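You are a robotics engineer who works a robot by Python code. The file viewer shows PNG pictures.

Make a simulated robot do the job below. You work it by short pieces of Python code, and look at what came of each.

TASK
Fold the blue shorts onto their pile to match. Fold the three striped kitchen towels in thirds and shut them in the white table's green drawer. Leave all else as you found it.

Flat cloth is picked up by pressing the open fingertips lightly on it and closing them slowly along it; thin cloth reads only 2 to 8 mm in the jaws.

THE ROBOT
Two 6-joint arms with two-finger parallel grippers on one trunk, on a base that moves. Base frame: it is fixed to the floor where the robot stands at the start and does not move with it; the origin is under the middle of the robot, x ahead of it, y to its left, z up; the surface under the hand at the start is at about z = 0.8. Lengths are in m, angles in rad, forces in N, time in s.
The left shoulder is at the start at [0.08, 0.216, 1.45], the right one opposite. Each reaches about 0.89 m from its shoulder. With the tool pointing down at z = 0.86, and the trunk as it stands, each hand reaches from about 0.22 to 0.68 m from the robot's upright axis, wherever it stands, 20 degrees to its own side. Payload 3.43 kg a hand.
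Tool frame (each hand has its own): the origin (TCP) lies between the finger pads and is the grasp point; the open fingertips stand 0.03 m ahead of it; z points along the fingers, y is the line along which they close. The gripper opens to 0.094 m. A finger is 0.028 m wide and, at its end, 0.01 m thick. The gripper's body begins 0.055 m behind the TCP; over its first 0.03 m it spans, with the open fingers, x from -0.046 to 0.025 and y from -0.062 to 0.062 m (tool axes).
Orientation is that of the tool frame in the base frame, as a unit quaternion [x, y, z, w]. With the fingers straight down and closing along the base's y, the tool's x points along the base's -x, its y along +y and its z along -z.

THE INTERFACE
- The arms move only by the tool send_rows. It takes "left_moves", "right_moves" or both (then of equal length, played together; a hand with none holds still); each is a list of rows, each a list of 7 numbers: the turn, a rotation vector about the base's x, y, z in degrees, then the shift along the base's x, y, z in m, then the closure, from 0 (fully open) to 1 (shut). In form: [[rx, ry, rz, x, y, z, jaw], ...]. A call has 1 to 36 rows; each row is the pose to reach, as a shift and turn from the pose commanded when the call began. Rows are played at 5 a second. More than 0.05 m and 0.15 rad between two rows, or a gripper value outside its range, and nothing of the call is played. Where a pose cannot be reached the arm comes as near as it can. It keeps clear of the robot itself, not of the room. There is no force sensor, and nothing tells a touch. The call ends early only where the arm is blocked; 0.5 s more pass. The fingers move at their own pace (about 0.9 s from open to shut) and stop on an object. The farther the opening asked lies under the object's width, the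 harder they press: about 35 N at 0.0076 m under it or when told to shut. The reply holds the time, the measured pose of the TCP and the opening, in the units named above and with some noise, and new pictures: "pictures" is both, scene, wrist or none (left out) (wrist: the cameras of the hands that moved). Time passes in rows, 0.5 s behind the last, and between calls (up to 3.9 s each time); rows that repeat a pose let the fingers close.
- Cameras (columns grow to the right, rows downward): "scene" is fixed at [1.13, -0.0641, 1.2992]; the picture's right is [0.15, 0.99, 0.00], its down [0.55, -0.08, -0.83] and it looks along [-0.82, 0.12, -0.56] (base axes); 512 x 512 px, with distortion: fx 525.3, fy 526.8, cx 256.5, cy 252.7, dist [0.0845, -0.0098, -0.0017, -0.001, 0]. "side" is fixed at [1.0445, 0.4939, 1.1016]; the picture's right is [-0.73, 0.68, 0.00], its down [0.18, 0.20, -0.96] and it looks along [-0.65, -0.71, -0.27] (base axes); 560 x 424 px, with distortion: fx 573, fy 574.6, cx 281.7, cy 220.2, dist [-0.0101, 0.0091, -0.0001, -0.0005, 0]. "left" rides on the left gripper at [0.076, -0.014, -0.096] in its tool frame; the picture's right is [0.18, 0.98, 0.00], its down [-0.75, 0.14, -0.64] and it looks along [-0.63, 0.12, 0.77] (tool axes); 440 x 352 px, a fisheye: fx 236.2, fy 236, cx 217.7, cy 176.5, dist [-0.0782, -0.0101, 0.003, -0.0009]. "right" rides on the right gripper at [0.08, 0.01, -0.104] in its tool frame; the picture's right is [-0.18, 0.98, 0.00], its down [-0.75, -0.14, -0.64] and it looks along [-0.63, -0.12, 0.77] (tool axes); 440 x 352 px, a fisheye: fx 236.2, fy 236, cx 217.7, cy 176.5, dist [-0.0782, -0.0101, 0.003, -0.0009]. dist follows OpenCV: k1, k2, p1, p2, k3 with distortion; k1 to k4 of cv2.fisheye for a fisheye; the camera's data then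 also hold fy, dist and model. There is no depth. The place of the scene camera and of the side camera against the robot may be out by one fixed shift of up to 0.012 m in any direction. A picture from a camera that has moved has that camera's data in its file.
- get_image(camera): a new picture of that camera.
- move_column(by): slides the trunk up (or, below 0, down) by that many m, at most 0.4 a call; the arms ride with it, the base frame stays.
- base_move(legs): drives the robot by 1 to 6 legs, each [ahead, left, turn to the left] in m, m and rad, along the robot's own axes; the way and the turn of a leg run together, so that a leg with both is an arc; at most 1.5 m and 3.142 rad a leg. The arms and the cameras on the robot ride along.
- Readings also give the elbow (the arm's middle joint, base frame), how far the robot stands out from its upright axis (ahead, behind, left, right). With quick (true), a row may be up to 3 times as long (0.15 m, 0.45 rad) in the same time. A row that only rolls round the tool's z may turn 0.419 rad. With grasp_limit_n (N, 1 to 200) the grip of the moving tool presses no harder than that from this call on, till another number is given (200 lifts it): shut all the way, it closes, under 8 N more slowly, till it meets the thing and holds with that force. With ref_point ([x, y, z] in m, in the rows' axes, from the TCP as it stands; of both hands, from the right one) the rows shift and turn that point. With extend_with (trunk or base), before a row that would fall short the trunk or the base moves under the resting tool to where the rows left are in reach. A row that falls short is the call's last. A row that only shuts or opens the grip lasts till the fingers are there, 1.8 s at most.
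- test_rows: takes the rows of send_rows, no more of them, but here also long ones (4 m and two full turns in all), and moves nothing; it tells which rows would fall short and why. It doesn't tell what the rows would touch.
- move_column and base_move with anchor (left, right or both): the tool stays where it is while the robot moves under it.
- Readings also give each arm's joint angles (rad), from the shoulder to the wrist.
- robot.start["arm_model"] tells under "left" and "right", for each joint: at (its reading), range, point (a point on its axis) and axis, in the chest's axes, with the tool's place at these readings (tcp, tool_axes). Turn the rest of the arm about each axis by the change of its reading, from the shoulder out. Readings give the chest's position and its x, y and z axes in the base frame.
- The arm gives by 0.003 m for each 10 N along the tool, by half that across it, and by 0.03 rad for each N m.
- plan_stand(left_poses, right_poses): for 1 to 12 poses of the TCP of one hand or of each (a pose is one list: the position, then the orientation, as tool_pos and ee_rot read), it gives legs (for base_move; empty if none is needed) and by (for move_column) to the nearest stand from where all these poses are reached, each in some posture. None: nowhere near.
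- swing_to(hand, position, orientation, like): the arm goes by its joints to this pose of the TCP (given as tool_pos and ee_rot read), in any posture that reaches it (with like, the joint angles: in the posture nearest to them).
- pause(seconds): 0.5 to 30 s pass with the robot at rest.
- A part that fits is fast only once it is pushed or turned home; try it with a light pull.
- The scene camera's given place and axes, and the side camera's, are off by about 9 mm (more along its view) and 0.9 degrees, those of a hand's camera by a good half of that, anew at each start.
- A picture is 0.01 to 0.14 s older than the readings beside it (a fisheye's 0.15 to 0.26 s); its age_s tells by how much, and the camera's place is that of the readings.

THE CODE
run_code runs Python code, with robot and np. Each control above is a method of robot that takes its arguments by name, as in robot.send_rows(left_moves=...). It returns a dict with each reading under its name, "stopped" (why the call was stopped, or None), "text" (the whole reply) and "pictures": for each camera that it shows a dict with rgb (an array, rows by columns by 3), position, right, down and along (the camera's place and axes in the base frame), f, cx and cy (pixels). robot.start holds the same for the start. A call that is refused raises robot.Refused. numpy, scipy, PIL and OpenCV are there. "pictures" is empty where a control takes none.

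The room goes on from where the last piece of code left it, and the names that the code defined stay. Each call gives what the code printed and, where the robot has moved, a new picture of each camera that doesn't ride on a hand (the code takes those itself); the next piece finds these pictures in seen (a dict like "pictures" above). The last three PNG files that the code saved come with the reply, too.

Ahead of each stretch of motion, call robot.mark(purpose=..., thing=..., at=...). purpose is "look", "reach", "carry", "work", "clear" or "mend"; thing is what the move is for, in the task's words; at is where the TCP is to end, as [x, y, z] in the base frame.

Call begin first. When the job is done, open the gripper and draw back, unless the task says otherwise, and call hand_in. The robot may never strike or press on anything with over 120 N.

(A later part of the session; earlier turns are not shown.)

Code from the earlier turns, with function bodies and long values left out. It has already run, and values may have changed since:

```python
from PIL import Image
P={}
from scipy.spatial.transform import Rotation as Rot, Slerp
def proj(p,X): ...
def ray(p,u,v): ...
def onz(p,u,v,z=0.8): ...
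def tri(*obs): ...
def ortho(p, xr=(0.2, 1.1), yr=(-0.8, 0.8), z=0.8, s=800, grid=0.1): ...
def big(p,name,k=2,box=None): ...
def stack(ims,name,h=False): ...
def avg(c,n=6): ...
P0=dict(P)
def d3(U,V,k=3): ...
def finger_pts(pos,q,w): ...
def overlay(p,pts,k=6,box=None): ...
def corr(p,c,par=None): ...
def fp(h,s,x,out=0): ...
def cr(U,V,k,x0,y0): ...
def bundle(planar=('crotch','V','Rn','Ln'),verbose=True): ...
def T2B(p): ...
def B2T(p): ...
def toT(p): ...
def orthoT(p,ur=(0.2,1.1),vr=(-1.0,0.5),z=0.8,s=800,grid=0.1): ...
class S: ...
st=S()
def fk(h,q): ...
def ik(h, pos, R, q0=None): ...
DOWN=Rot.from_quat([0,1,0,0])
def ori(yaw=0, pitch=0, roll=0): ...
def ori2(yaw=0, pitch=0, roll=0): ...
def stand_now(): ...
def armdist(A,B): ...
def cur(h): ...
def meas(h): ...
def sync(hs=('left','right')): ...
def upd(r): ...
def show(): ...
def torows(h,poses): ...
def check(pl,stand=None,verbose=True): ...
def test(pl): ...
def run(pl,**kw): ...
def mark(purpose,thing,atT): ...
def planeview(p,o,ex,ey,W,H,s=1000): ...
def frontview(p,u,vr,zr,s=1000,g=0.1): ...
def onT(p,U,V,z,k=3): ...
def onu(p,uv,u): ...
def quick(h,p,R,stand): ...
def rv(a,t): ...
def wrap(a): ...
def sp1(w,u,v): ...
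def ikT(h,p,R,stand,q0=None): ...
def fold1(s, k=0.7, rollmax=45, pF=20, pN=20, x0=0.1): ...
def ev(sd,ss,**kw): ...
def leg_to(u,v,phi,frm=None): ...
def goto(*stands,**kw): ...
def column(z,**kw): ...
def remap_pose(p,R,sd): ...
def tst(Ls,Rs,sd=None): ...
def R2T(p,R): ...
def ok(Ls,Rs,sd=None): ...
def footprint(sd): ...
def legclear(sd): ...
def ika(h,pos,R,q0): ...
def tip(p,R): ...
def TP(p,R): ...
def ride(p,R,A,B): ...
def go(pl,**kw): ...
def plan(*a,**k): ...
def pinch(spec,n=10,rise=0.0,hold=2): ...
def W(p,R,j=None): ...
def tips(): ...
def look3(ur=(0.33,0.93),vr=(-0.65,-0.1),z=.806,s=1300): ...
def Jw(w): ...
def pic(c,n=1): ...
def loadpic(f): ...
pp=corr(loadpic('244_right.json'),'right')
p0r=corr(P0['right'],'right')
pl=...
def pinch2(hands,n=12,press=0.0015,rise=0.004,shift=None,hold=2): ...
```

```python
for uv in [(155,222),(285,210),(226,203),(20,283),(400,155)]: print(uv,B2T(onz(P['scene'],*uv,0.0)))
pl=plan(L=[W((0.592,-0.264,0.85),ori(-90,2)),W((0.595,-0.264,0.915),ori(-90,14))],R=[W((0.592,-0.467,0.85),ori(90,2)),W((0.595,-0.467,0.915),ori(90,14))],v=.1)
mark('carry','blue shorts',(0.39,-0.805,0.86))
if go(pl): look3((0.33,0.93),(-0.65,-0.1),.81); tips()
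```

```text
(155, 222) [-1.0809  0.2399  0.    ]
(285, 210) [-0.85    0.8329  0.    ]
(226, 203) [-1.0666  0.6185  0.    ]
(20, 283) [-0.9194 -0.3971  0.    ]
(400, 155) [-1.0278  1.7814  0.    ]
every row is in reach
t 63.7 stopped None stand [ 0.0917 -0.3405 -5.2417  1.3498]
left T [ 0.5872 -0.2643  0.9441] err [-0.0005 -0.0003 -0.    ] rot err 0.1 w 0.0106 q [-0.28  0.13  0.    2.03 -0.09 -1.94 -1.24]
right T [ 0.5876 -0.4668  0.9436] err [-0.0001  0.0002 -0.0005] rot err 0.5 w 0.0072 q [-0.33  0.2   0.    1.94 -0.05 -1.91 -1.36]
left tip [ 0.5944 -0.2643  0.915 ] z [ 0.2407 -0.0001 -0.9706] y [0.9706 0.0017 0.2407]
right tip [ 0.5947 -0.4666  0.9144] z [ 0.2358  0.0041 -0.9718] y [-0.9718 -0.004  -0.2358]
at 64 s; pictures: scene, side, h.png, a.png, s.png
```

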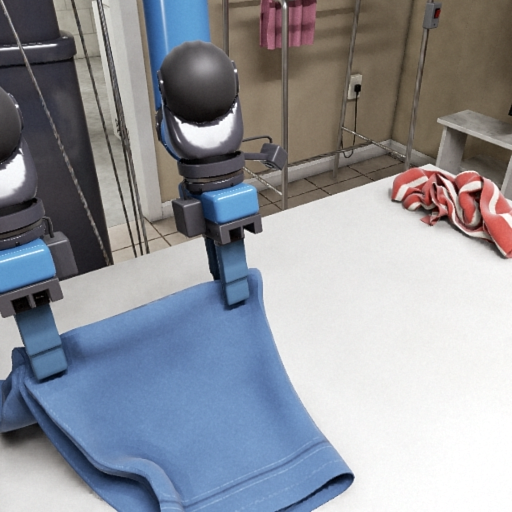

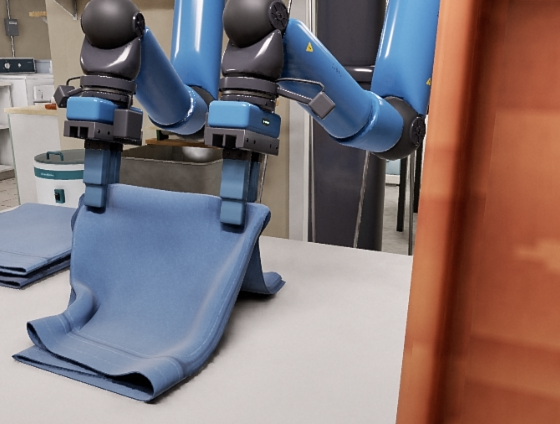

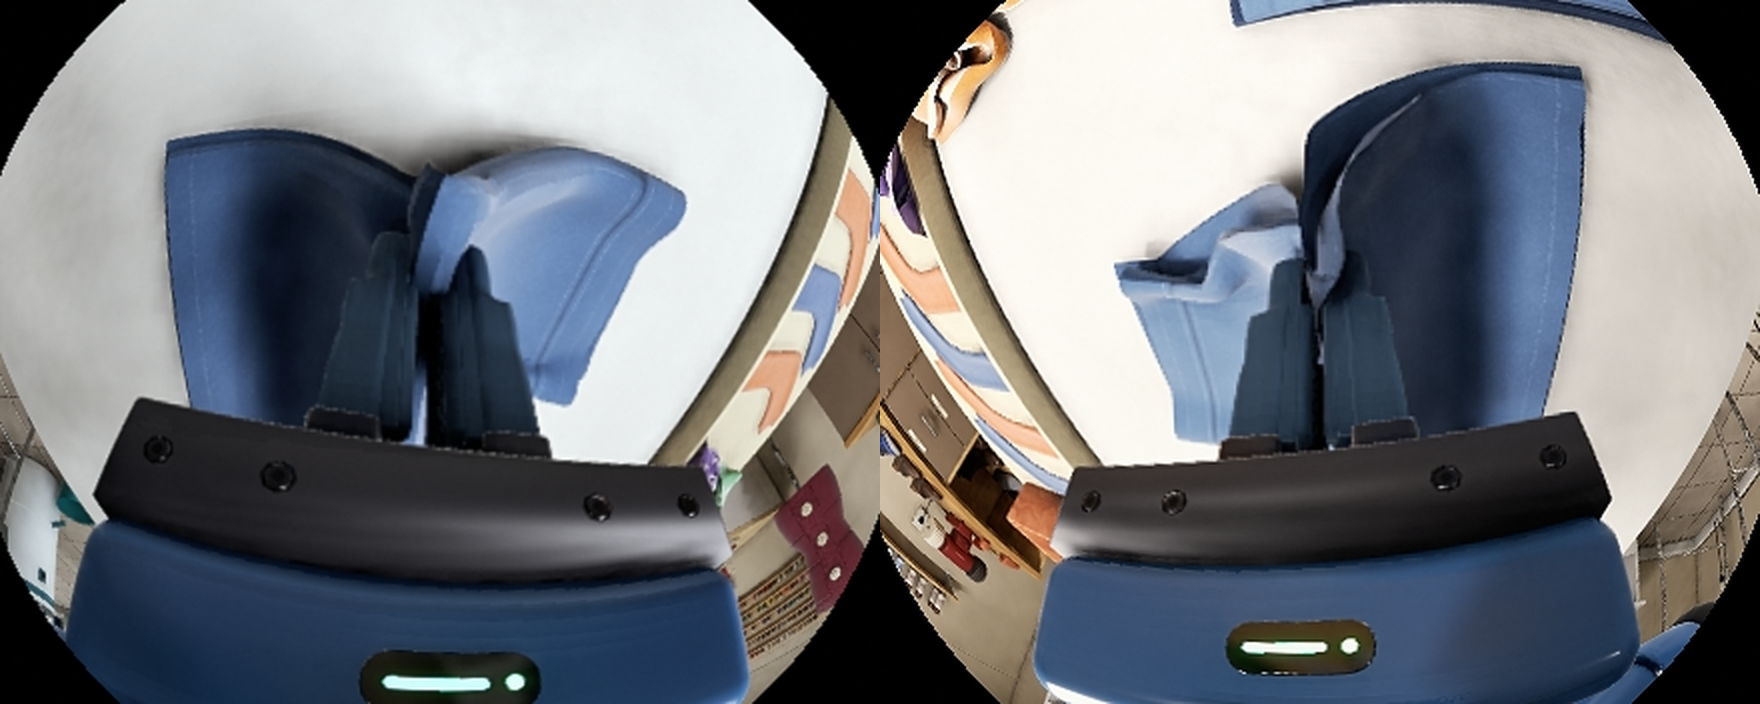

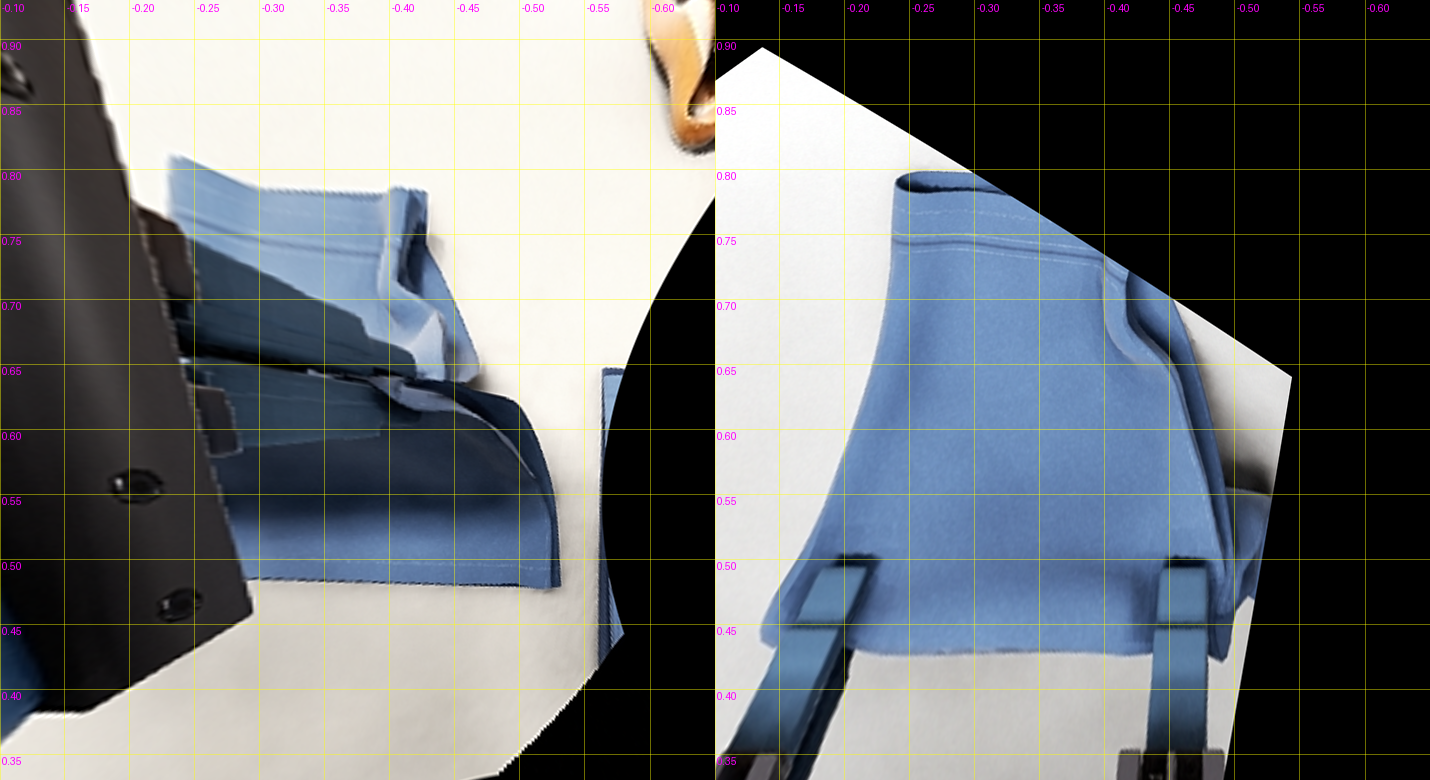

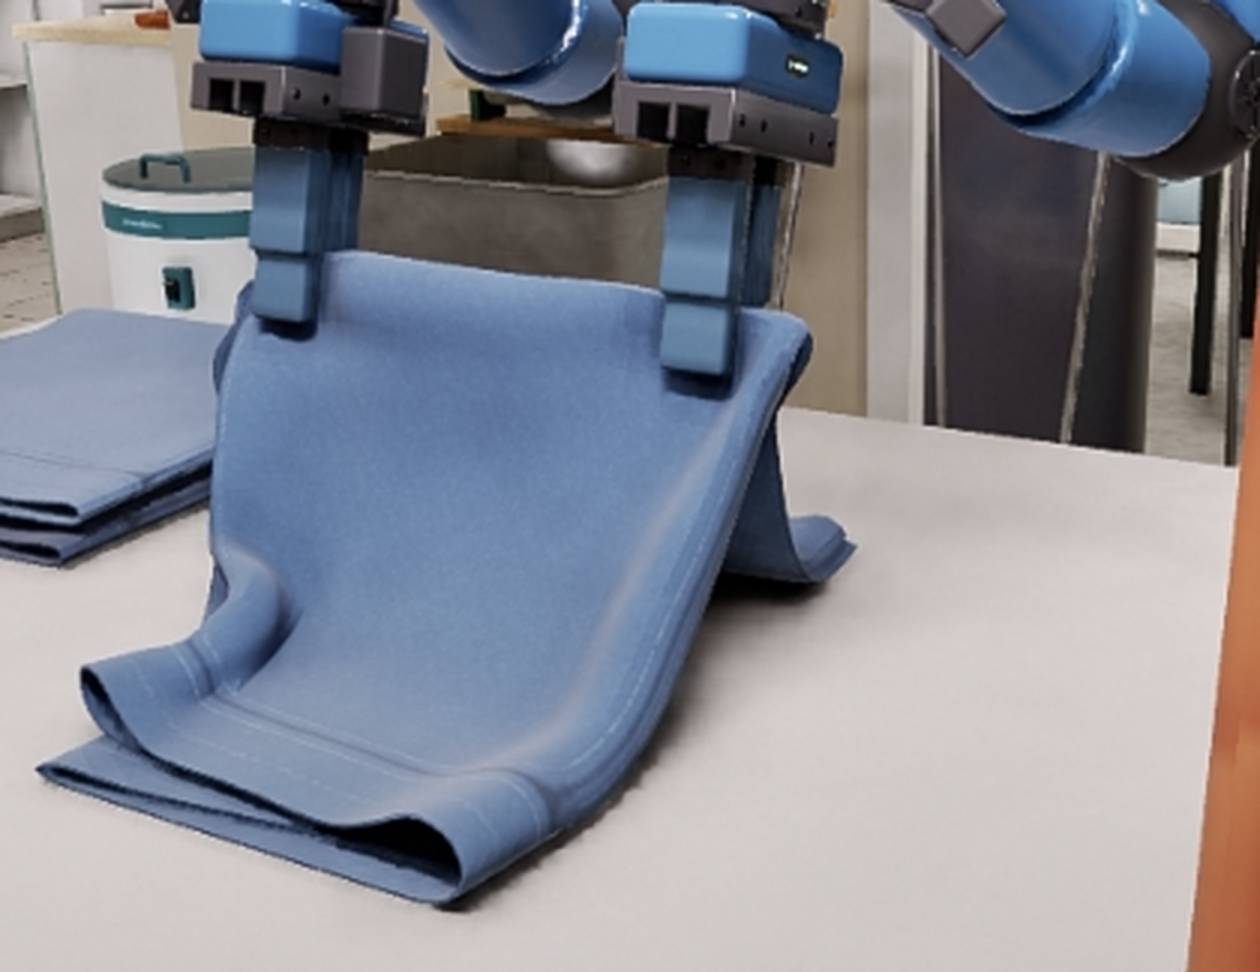

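```python
A=stand_now(); dv=-0.340
def lay(vl,vr):
    way=[((0.66,1.085),35),((0.645,1.06),36),((0.585,1.0),42),((0.52,0.94),50),((0.455,0.88),58),((0.405,0.848),66)]
    return [W((u,vl,z),ori(-90,p)) for (u,z),p in way],[W((u,vr,z),ori(90,p)) for (u,z),p in way]
Ls,Rs=lay(-0.264+dv,-0.467+dv)
for B in [(-0.08,-0.69,0,1.35),(-0.12,-0.69,-2,1.35),(-0.06,-0.69,0,1.45),(-0.1,-0.69,0,1.45)]:
    B=np.array(B); l0=ride(*Ls[0][:2],B,A); r0=ride(*Rs[0][:2],B,A)
    print(B,np.round(l0[0],3),np.round(r0[0],3),[np.round(ikT(h,*x[-1][:2],B)[0],2) for h,x in(('left',Ls),('right',Rs))])
    print(tst([x[:2] for x in Ls],[x[:2] for x in Rs],B)[:300])
```

```text
[-0.08 -0.69  0.    1.35] [ 0.819 -0.321  1.109] [ 0.801 -0.523  1.109] [array([-0.6 , -0.34,  0.  ,  1.86, -0.95, -0.69, -0.48]), array([-0.48, -0.38,  0.  ,  1.89, -0.87, -0.58, -0.59])]
every row is in reach
[-0.12 -0.69 -2.    1.35] [ 0.858 -0.298  1.109] [ 0.847 -0.5    1.109] [array([-0.48, -0.27,  0.  ,  1.8 , -0.87, -0.63, -0.58]), array([-0.44, -0.26,  0.  ,  1.8 , -0.75, -0.55, -0.72])]
every row is in reach
[-0.06 -0.69  0.    1.45] [ 0.799 -0.319  1.009] [ 0.781 -0.521  1.009] [array([-0.65, -0.29,  0.  ,  1.49, -1.36, -0.6 ,  0.05]), array([-0.52, -0.33,  0.  ,  1.53, -1.39, -0.48,  0.03])]
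every row is in reach
[-0.1  -0.69  0.    1.45] [ 0.839 -0.323  1.009] [ 0.821 -0.525  1.009] [array([-0.55, -0.21,  0.  ,  1.42, -1.34, -0.51, -0.02]), array([-0.44, -0.24,  0.  ,  1.46, -1.34, -0.41, -0.06])]
every row is in reach
at 64 s; pictures: scene, side
```

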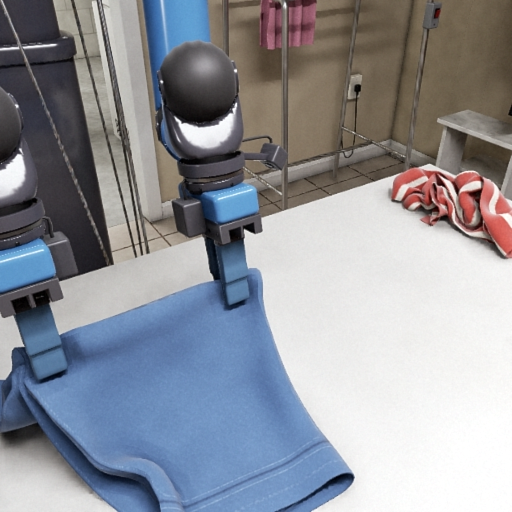

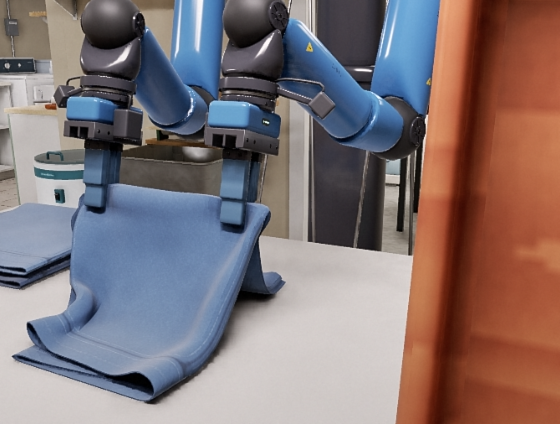

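```python
def pair(u,vc_,z,p,yaw=0,sep=0.203,j=None):
    Rz=Rot.from_euler('z',yaw,degrees=True); e=Rz.apply([0,sep/2,0]); c=np.array([u,vc_,z])
    return W(c+e,Rz*ori(-90,p),j),W(c-e,Rz*ori(90,p),j)
ws=[pair(0.605,-.3655,0.98,25),pair(0.635,-.37,1.055,34,-1),pair(0.71,-.385,1.105,37,-3),pair(0.805,-.405,1.11,35,-5)]
pl=plan(L=[w[0] for w in ws],R=[w[1] for w in ws],v=.15); check(pl)
mark('carry','blue shorts',(0.39,-0.805,0.86))
if go(pl):
    A=stand_now(); c=np.array([0.805,-.405,1.11]); B=np.array([-0.07,-0.70,0,A[3]]); c2=ride(c,DOWN,A,B)[0]; B[:2]+=np.array([0.645,-.3655+dv])-c2[:2]; print(B,legclear(B),min(legclear(A+(B-A)*t) for t in np.linspace(0,1,11)))
    goto(tuple(B[:3])); look3((0.3,0.9),(-0.95,-0.45),.828); tips()
```

```text
rows 14 ik err [0. 0.] at [0 0] arm dist 0.203 at 7 elbow z 0.996 dq 0.11 
  end q {'left': array([-0.22,  0.72,  0.  ,  1.65, -0.13, -1.77, -1.41]), 'right': array([-0.22,  0.72,  0.  ,  1.65, -0.13, -1.77, -1.41])}
every row is in reach
t 67.4 stopped None stand [ 0.0917 -0.3405 -5.2417  1.3498]
left T [ 0.7967 -0.3028  1.1342] err [ 0.     -0.0004 -0.0004] rot err 0.2 w 0.0103 q [-0.23  0.71  0.    1.67 -0.14 -1.78 -1.4 ]
right T [ 0.7795 -0.5048  1.1344] err [ 0.0005 -0.0002 -0.0002] rot err 0.1 w 0.0068 q [-0.22  0.71  0.    1.66 -0.12 -1.77 -1.42]
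[-0.0712 -0.7065  0.      1.3498] 0.13605409350038314 0.1075686418700563
[[-0.14605535837117697, -0.37312971823959945, 0.09148541236457919]] None
t 70.8 stopped None stand [-0.0699 -0.7046 -0.1424  1.3498]
left T [ 0.6268 -0.6012  1.1334] err [0. 0. 0.] rot err 0.0 w 0.0103 q [-0.23  0.71  0.    1.67 -0.14 -1.78 -1.4 ]
right T [ 0.6286 -0.8037  1.1336] err [0. 0. 0.] rot err 0.0 w 0.0068 q [-0.22  0.71  0.    1.66 -0.12 -1.77 -1.42]
left tip [ 0.644  -0.6011  1.1088] z [ 0.5737  0.0028 -0.819 ] y [0.819  0.0081 0.5737]
right tip [ 0.6458 -0.8035  1.109 ] z [ 0.5708  0.0041 -0.8211] y [-0.821  -0.0048 -0.5708]
at 73 s; pictures: scene, side, h.png, a.png, s.png
```

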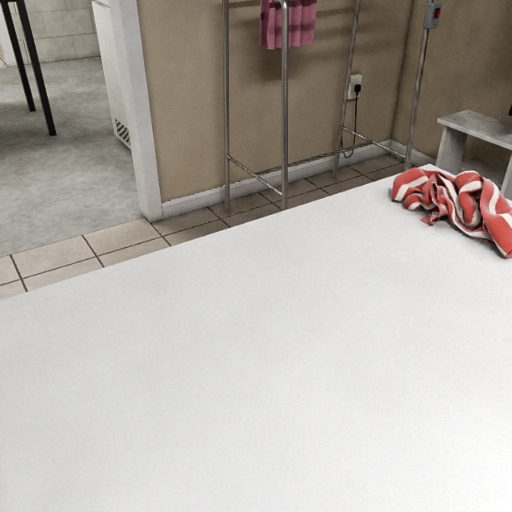

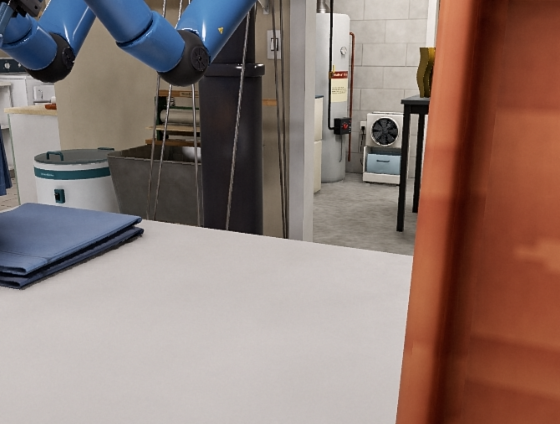

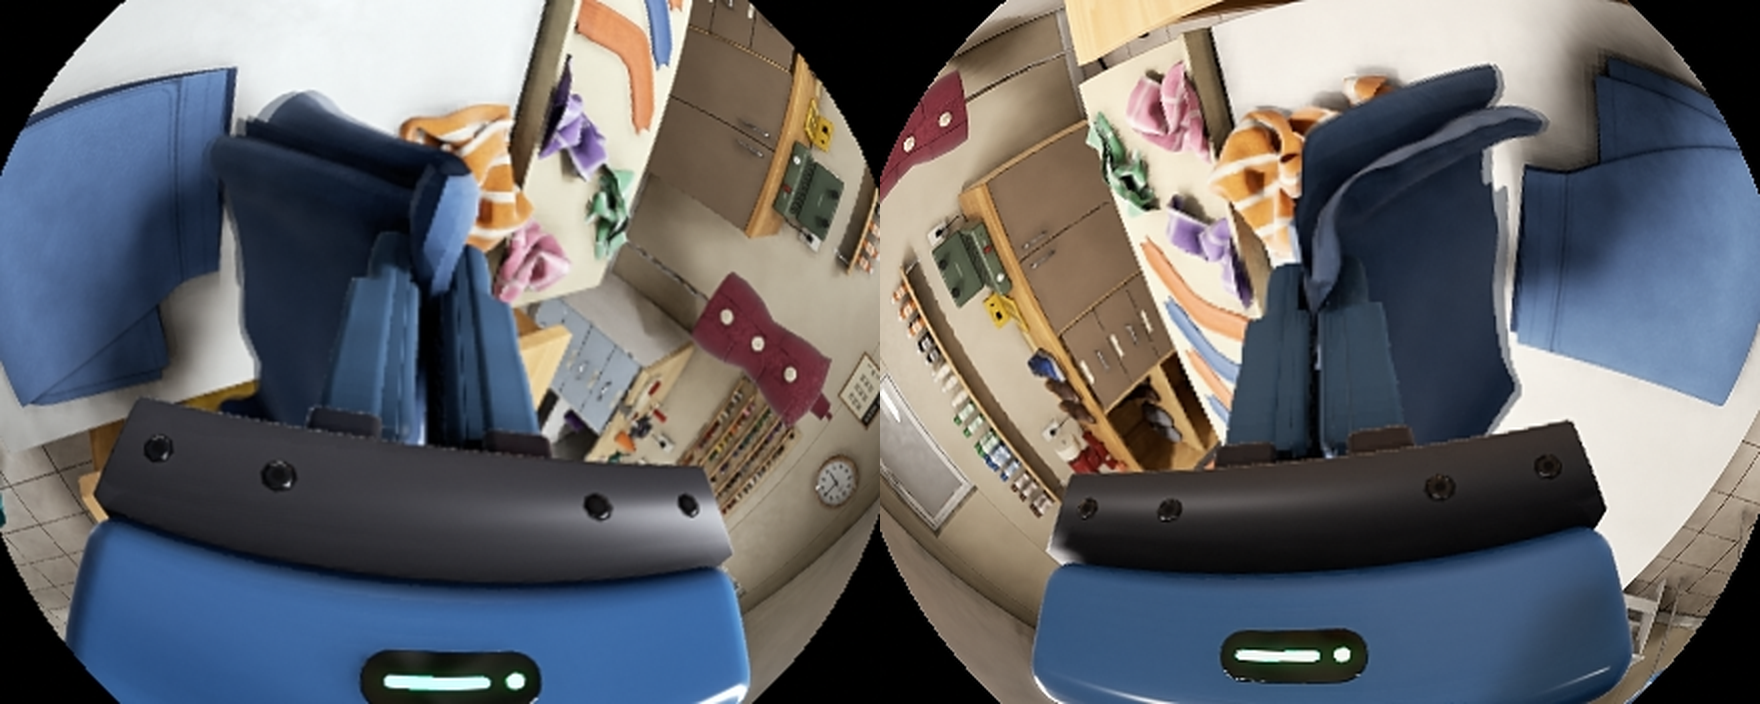

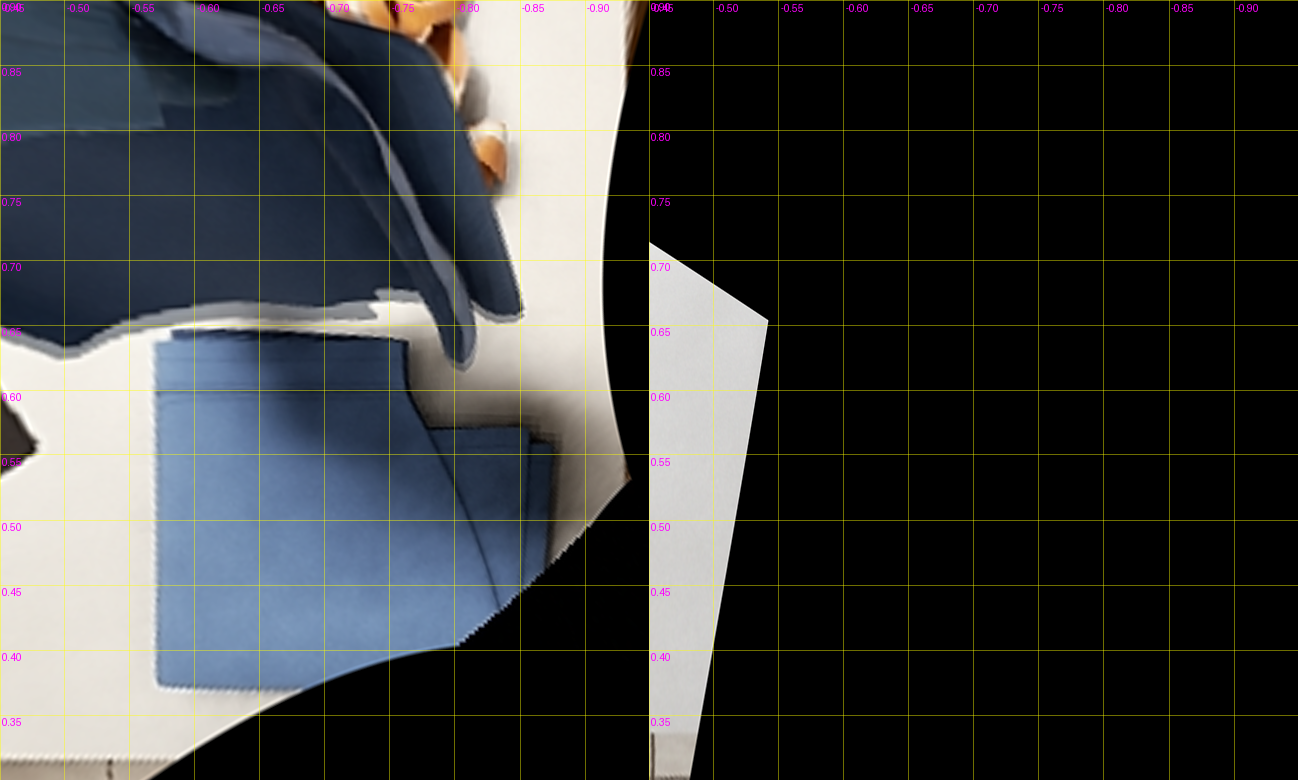

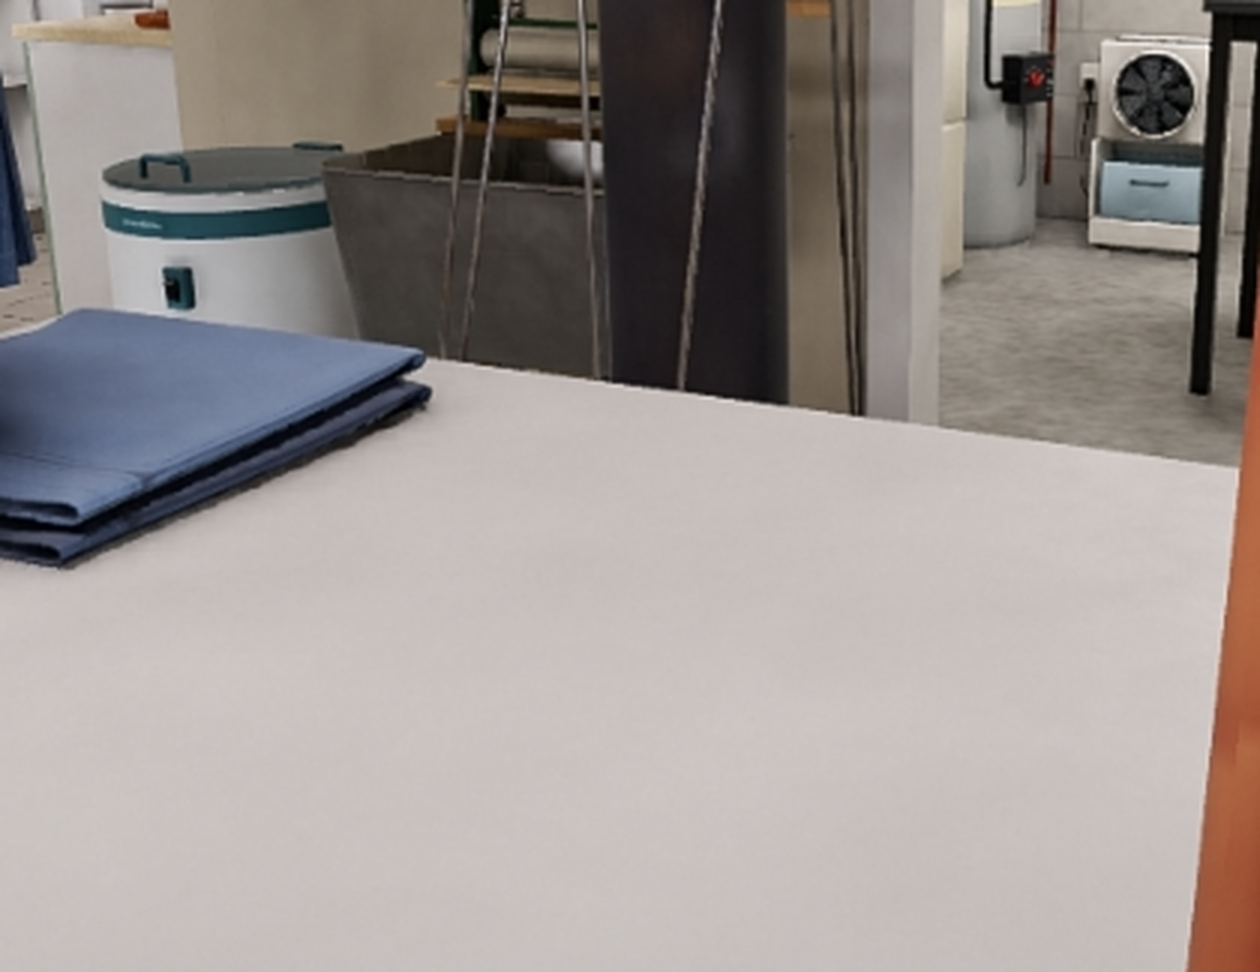

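```python
pl_=pic('left'); pr=pic('right'); psd=pic('side')
stack([Image.fromarray(pl_['rgb']).crop((60,0,280,230)).resize((880,920),Image.LANCZOS),Image.fromarray(pr['rgb']).crop((170,0,390,230)).resize((880,920),Image.LANCZOS)],'h.png',True)
orthoT(pl_,(0.3,0.9),(-0.95,-0.45),.828,1500,.05).save('a.png')
print(st.r['clock'])
```

```text
70.8
at 73 s; pictures: h.png, a.png
```

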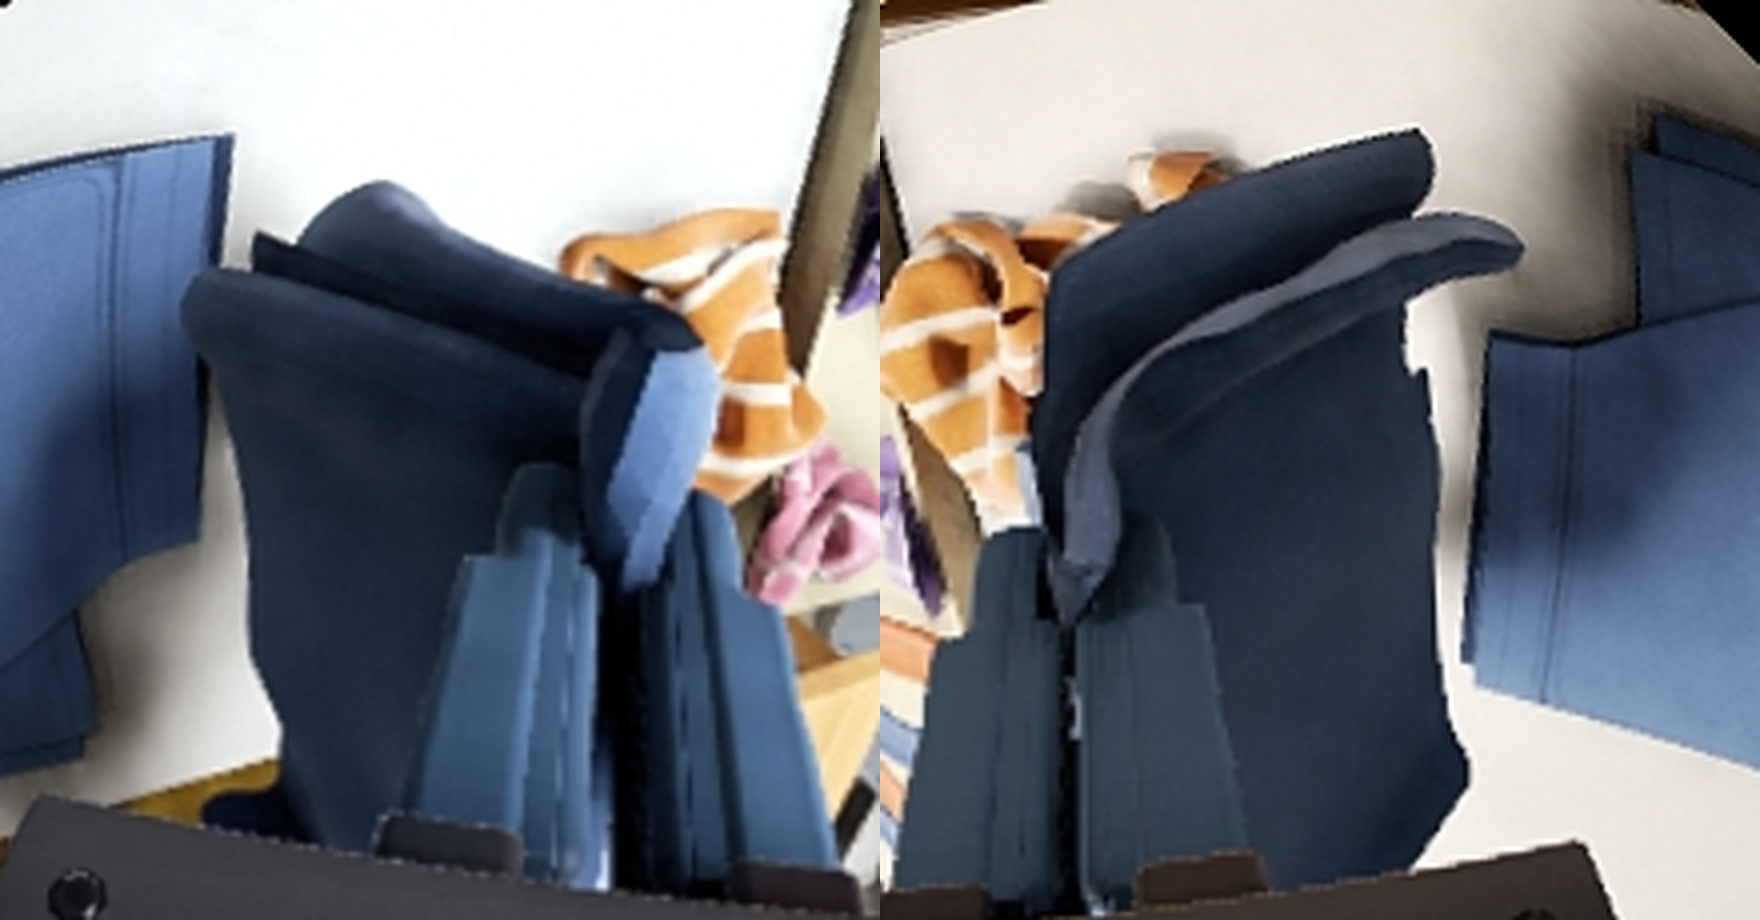

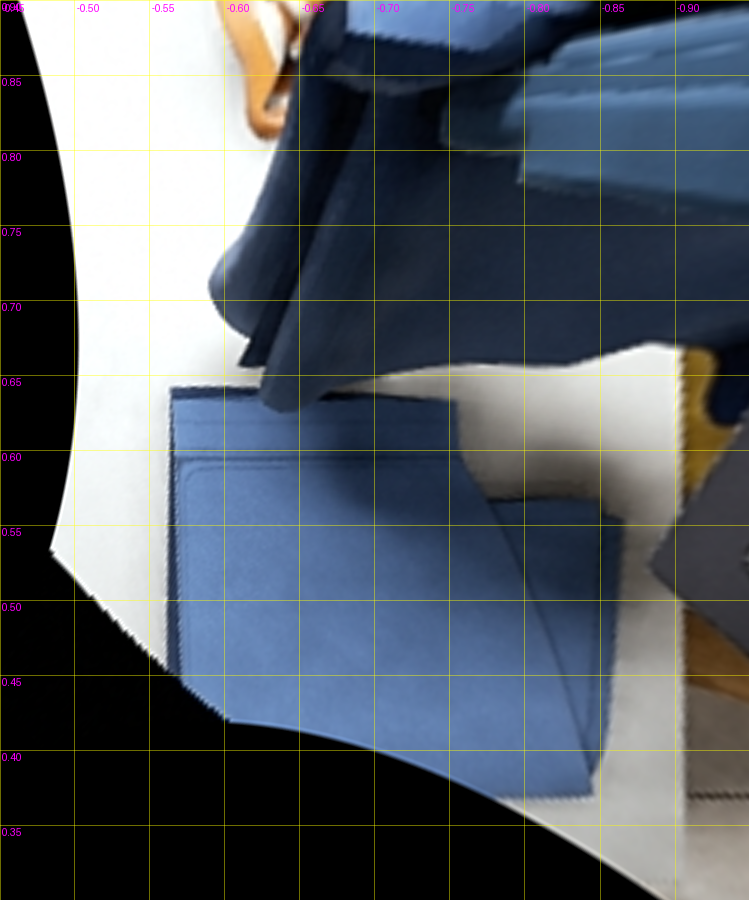

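```python
VC=-0.7025
ws=[pair(0.622,VC,1.06,38),pair(0.602,VC,1.008,42),pair(0.545,VC,0.972,47)]
pl=plan(L=[w[0] for w in ws],R=[w[1] for w in ws],v=.09); check(pl)
def hands(name='h.png'):
    stack([Image.fromarray(pic(c)['rgb']).resize((880,704),Image.LANCZOS) for c in('left','right')],name,True)
if go(pl):
    hands(); big(pic('side'),'s.png',6,(0,80,200,310))
```

```text
rows 13 ik err [0. 0.] at [0 0] arm dist 0.203 at 0 elbow z 0.997 dq 0.06 
  end q {'left': array([-0.3 ,  0.15,  0.  ,  1.98, -0.22, -1.33, -1.31]), 'right': array([-0.31,  0.15,  0.  ,  1.97, -0.23, -1.33, -1.3 ])}
every row is in reach
t 75.6 stopped None stand [-0.0701 -0.7048 -0.257   1.3498]
left T [ 0.5217 -0.6027  0.9936] err [-0.0014 -0.0017  0.0011] rot err 0.2 w 0.0103 q [-0.31  0.15  0.    1.98 -0.23 -1.34 -1.31]
right T [ 0.5217 -0.8052  0.9936] err [-0.0013 -0.0012  0.0011] rot err 0.1 w 0.0068 q [-0.3   0.15  0.    1.98 -0.22 -1.34 -1.31]
at 76 s; pictures: scene, side, h.png, s.png
```

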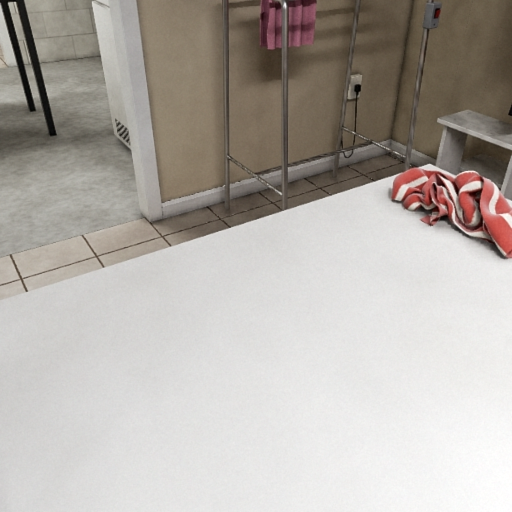

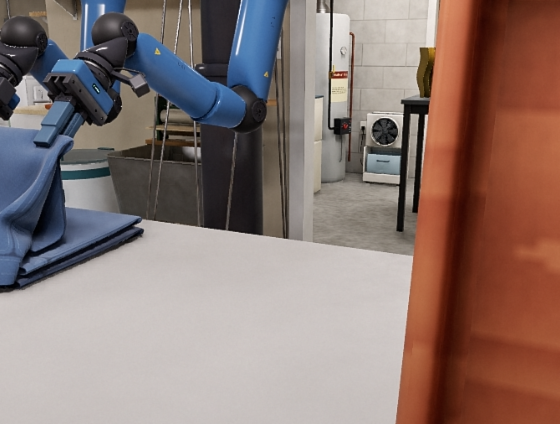

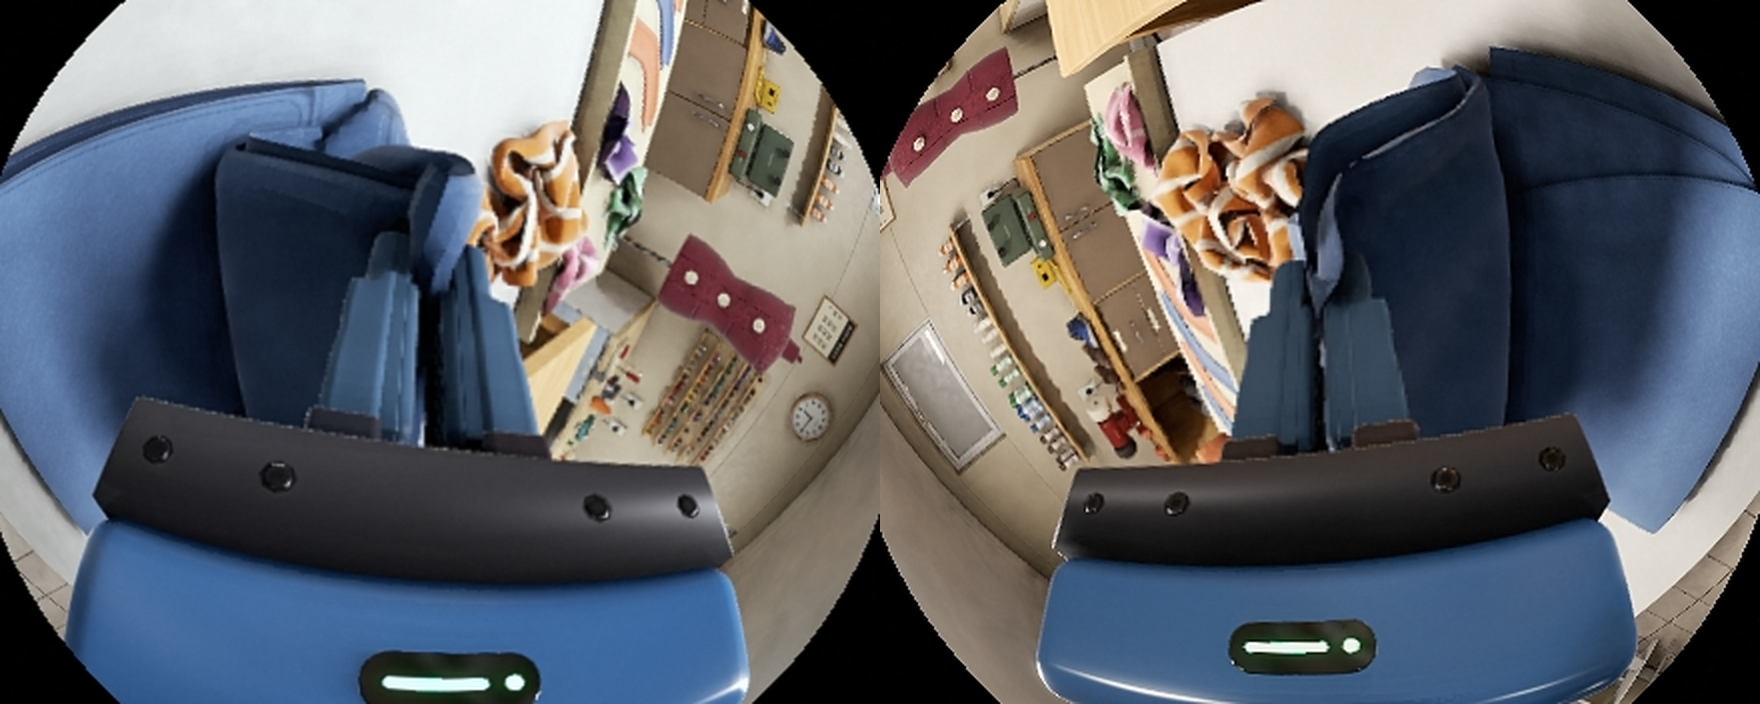

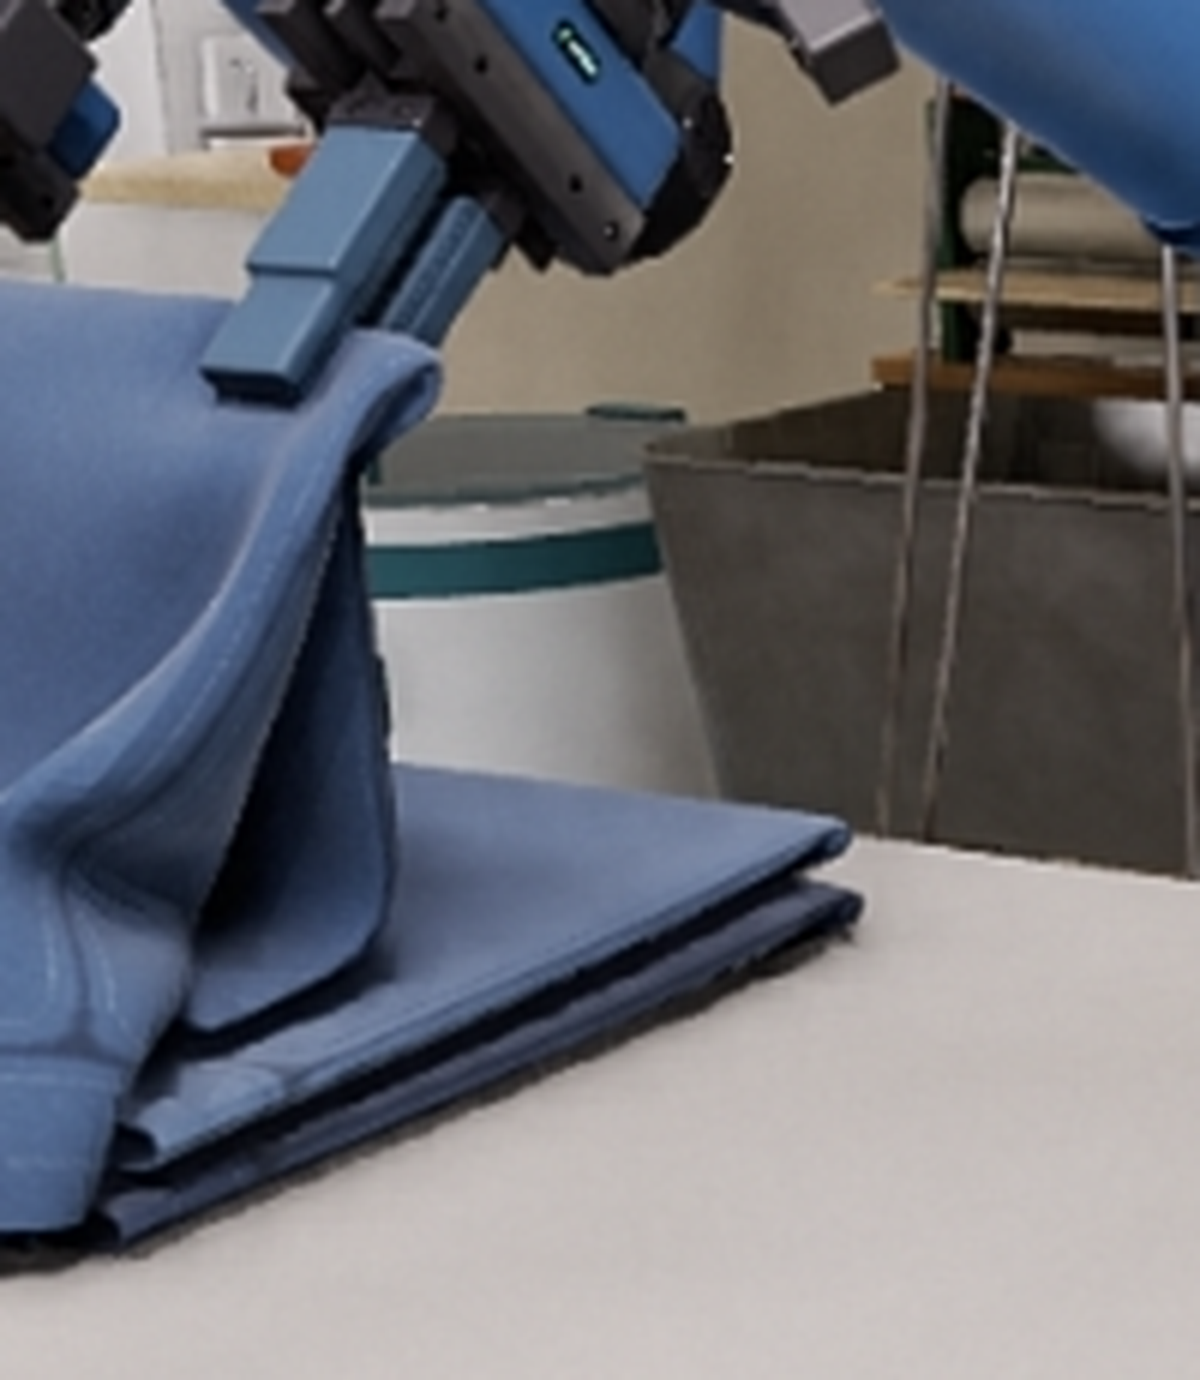

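```python
ws=[pair(0.485,VC,0.938,53),pair(0.435,VC,0.89,60),pair(0.405,VC,0.85,66)]
pl=plan(L=[w[0] for w in ws],R=[w[1] for w in ws],v=.09); check(pl)
if go(pl):
    hands(); big(pic('side'),'s.png',6,(0,110,220,310)); tips()
```

```text
rows 14 ik err [0. 0.] at [0 0] arm dist 0.203 at 0 elbow z 0.986 dq 0.13 
  end q {'left': array([-0.55, -0.39,  0.  ,  1.9 , -0.93, -0.65, -0.51]), 'right': array([-0.58, -0.38,  0.  ,  1.89, -0.93, -0.66, -0.5 ])}
every row is in reach
t 79.0 stopped None stand [-0.07   -0.7048 -0.257   1.3498]
left T [ 0.3762 -0.6026  0.8636] err [-0.0014 -0.0016  0.0014] rot err 0.3 w 0.0103 q [-0.58 -0.39  0.    1.91 -0.94 -0.67 -0.49]
right T [ 0.3763 -0.8048  0.8629] err [-0.0013 -0.0008  0.0007] rot err 0.4 w 0.0068 q [-0.56 -0.39  0.    1.91 -0.93 -0.65 -0.51]
left tip [ 0.4037 -0.6026  0.8515] z [ 0.9148  0.0016 -0.4038] y [ 0.4038 -0.0031  0.9148]
right tip [ 0.4038 -0.8046  0.8507] z [ 0.9142  0.006  -0.4052] y [-0.4052 -0.0007 -0.9142]
at 79 s; pictures: scene, side, h.png, s.png
```

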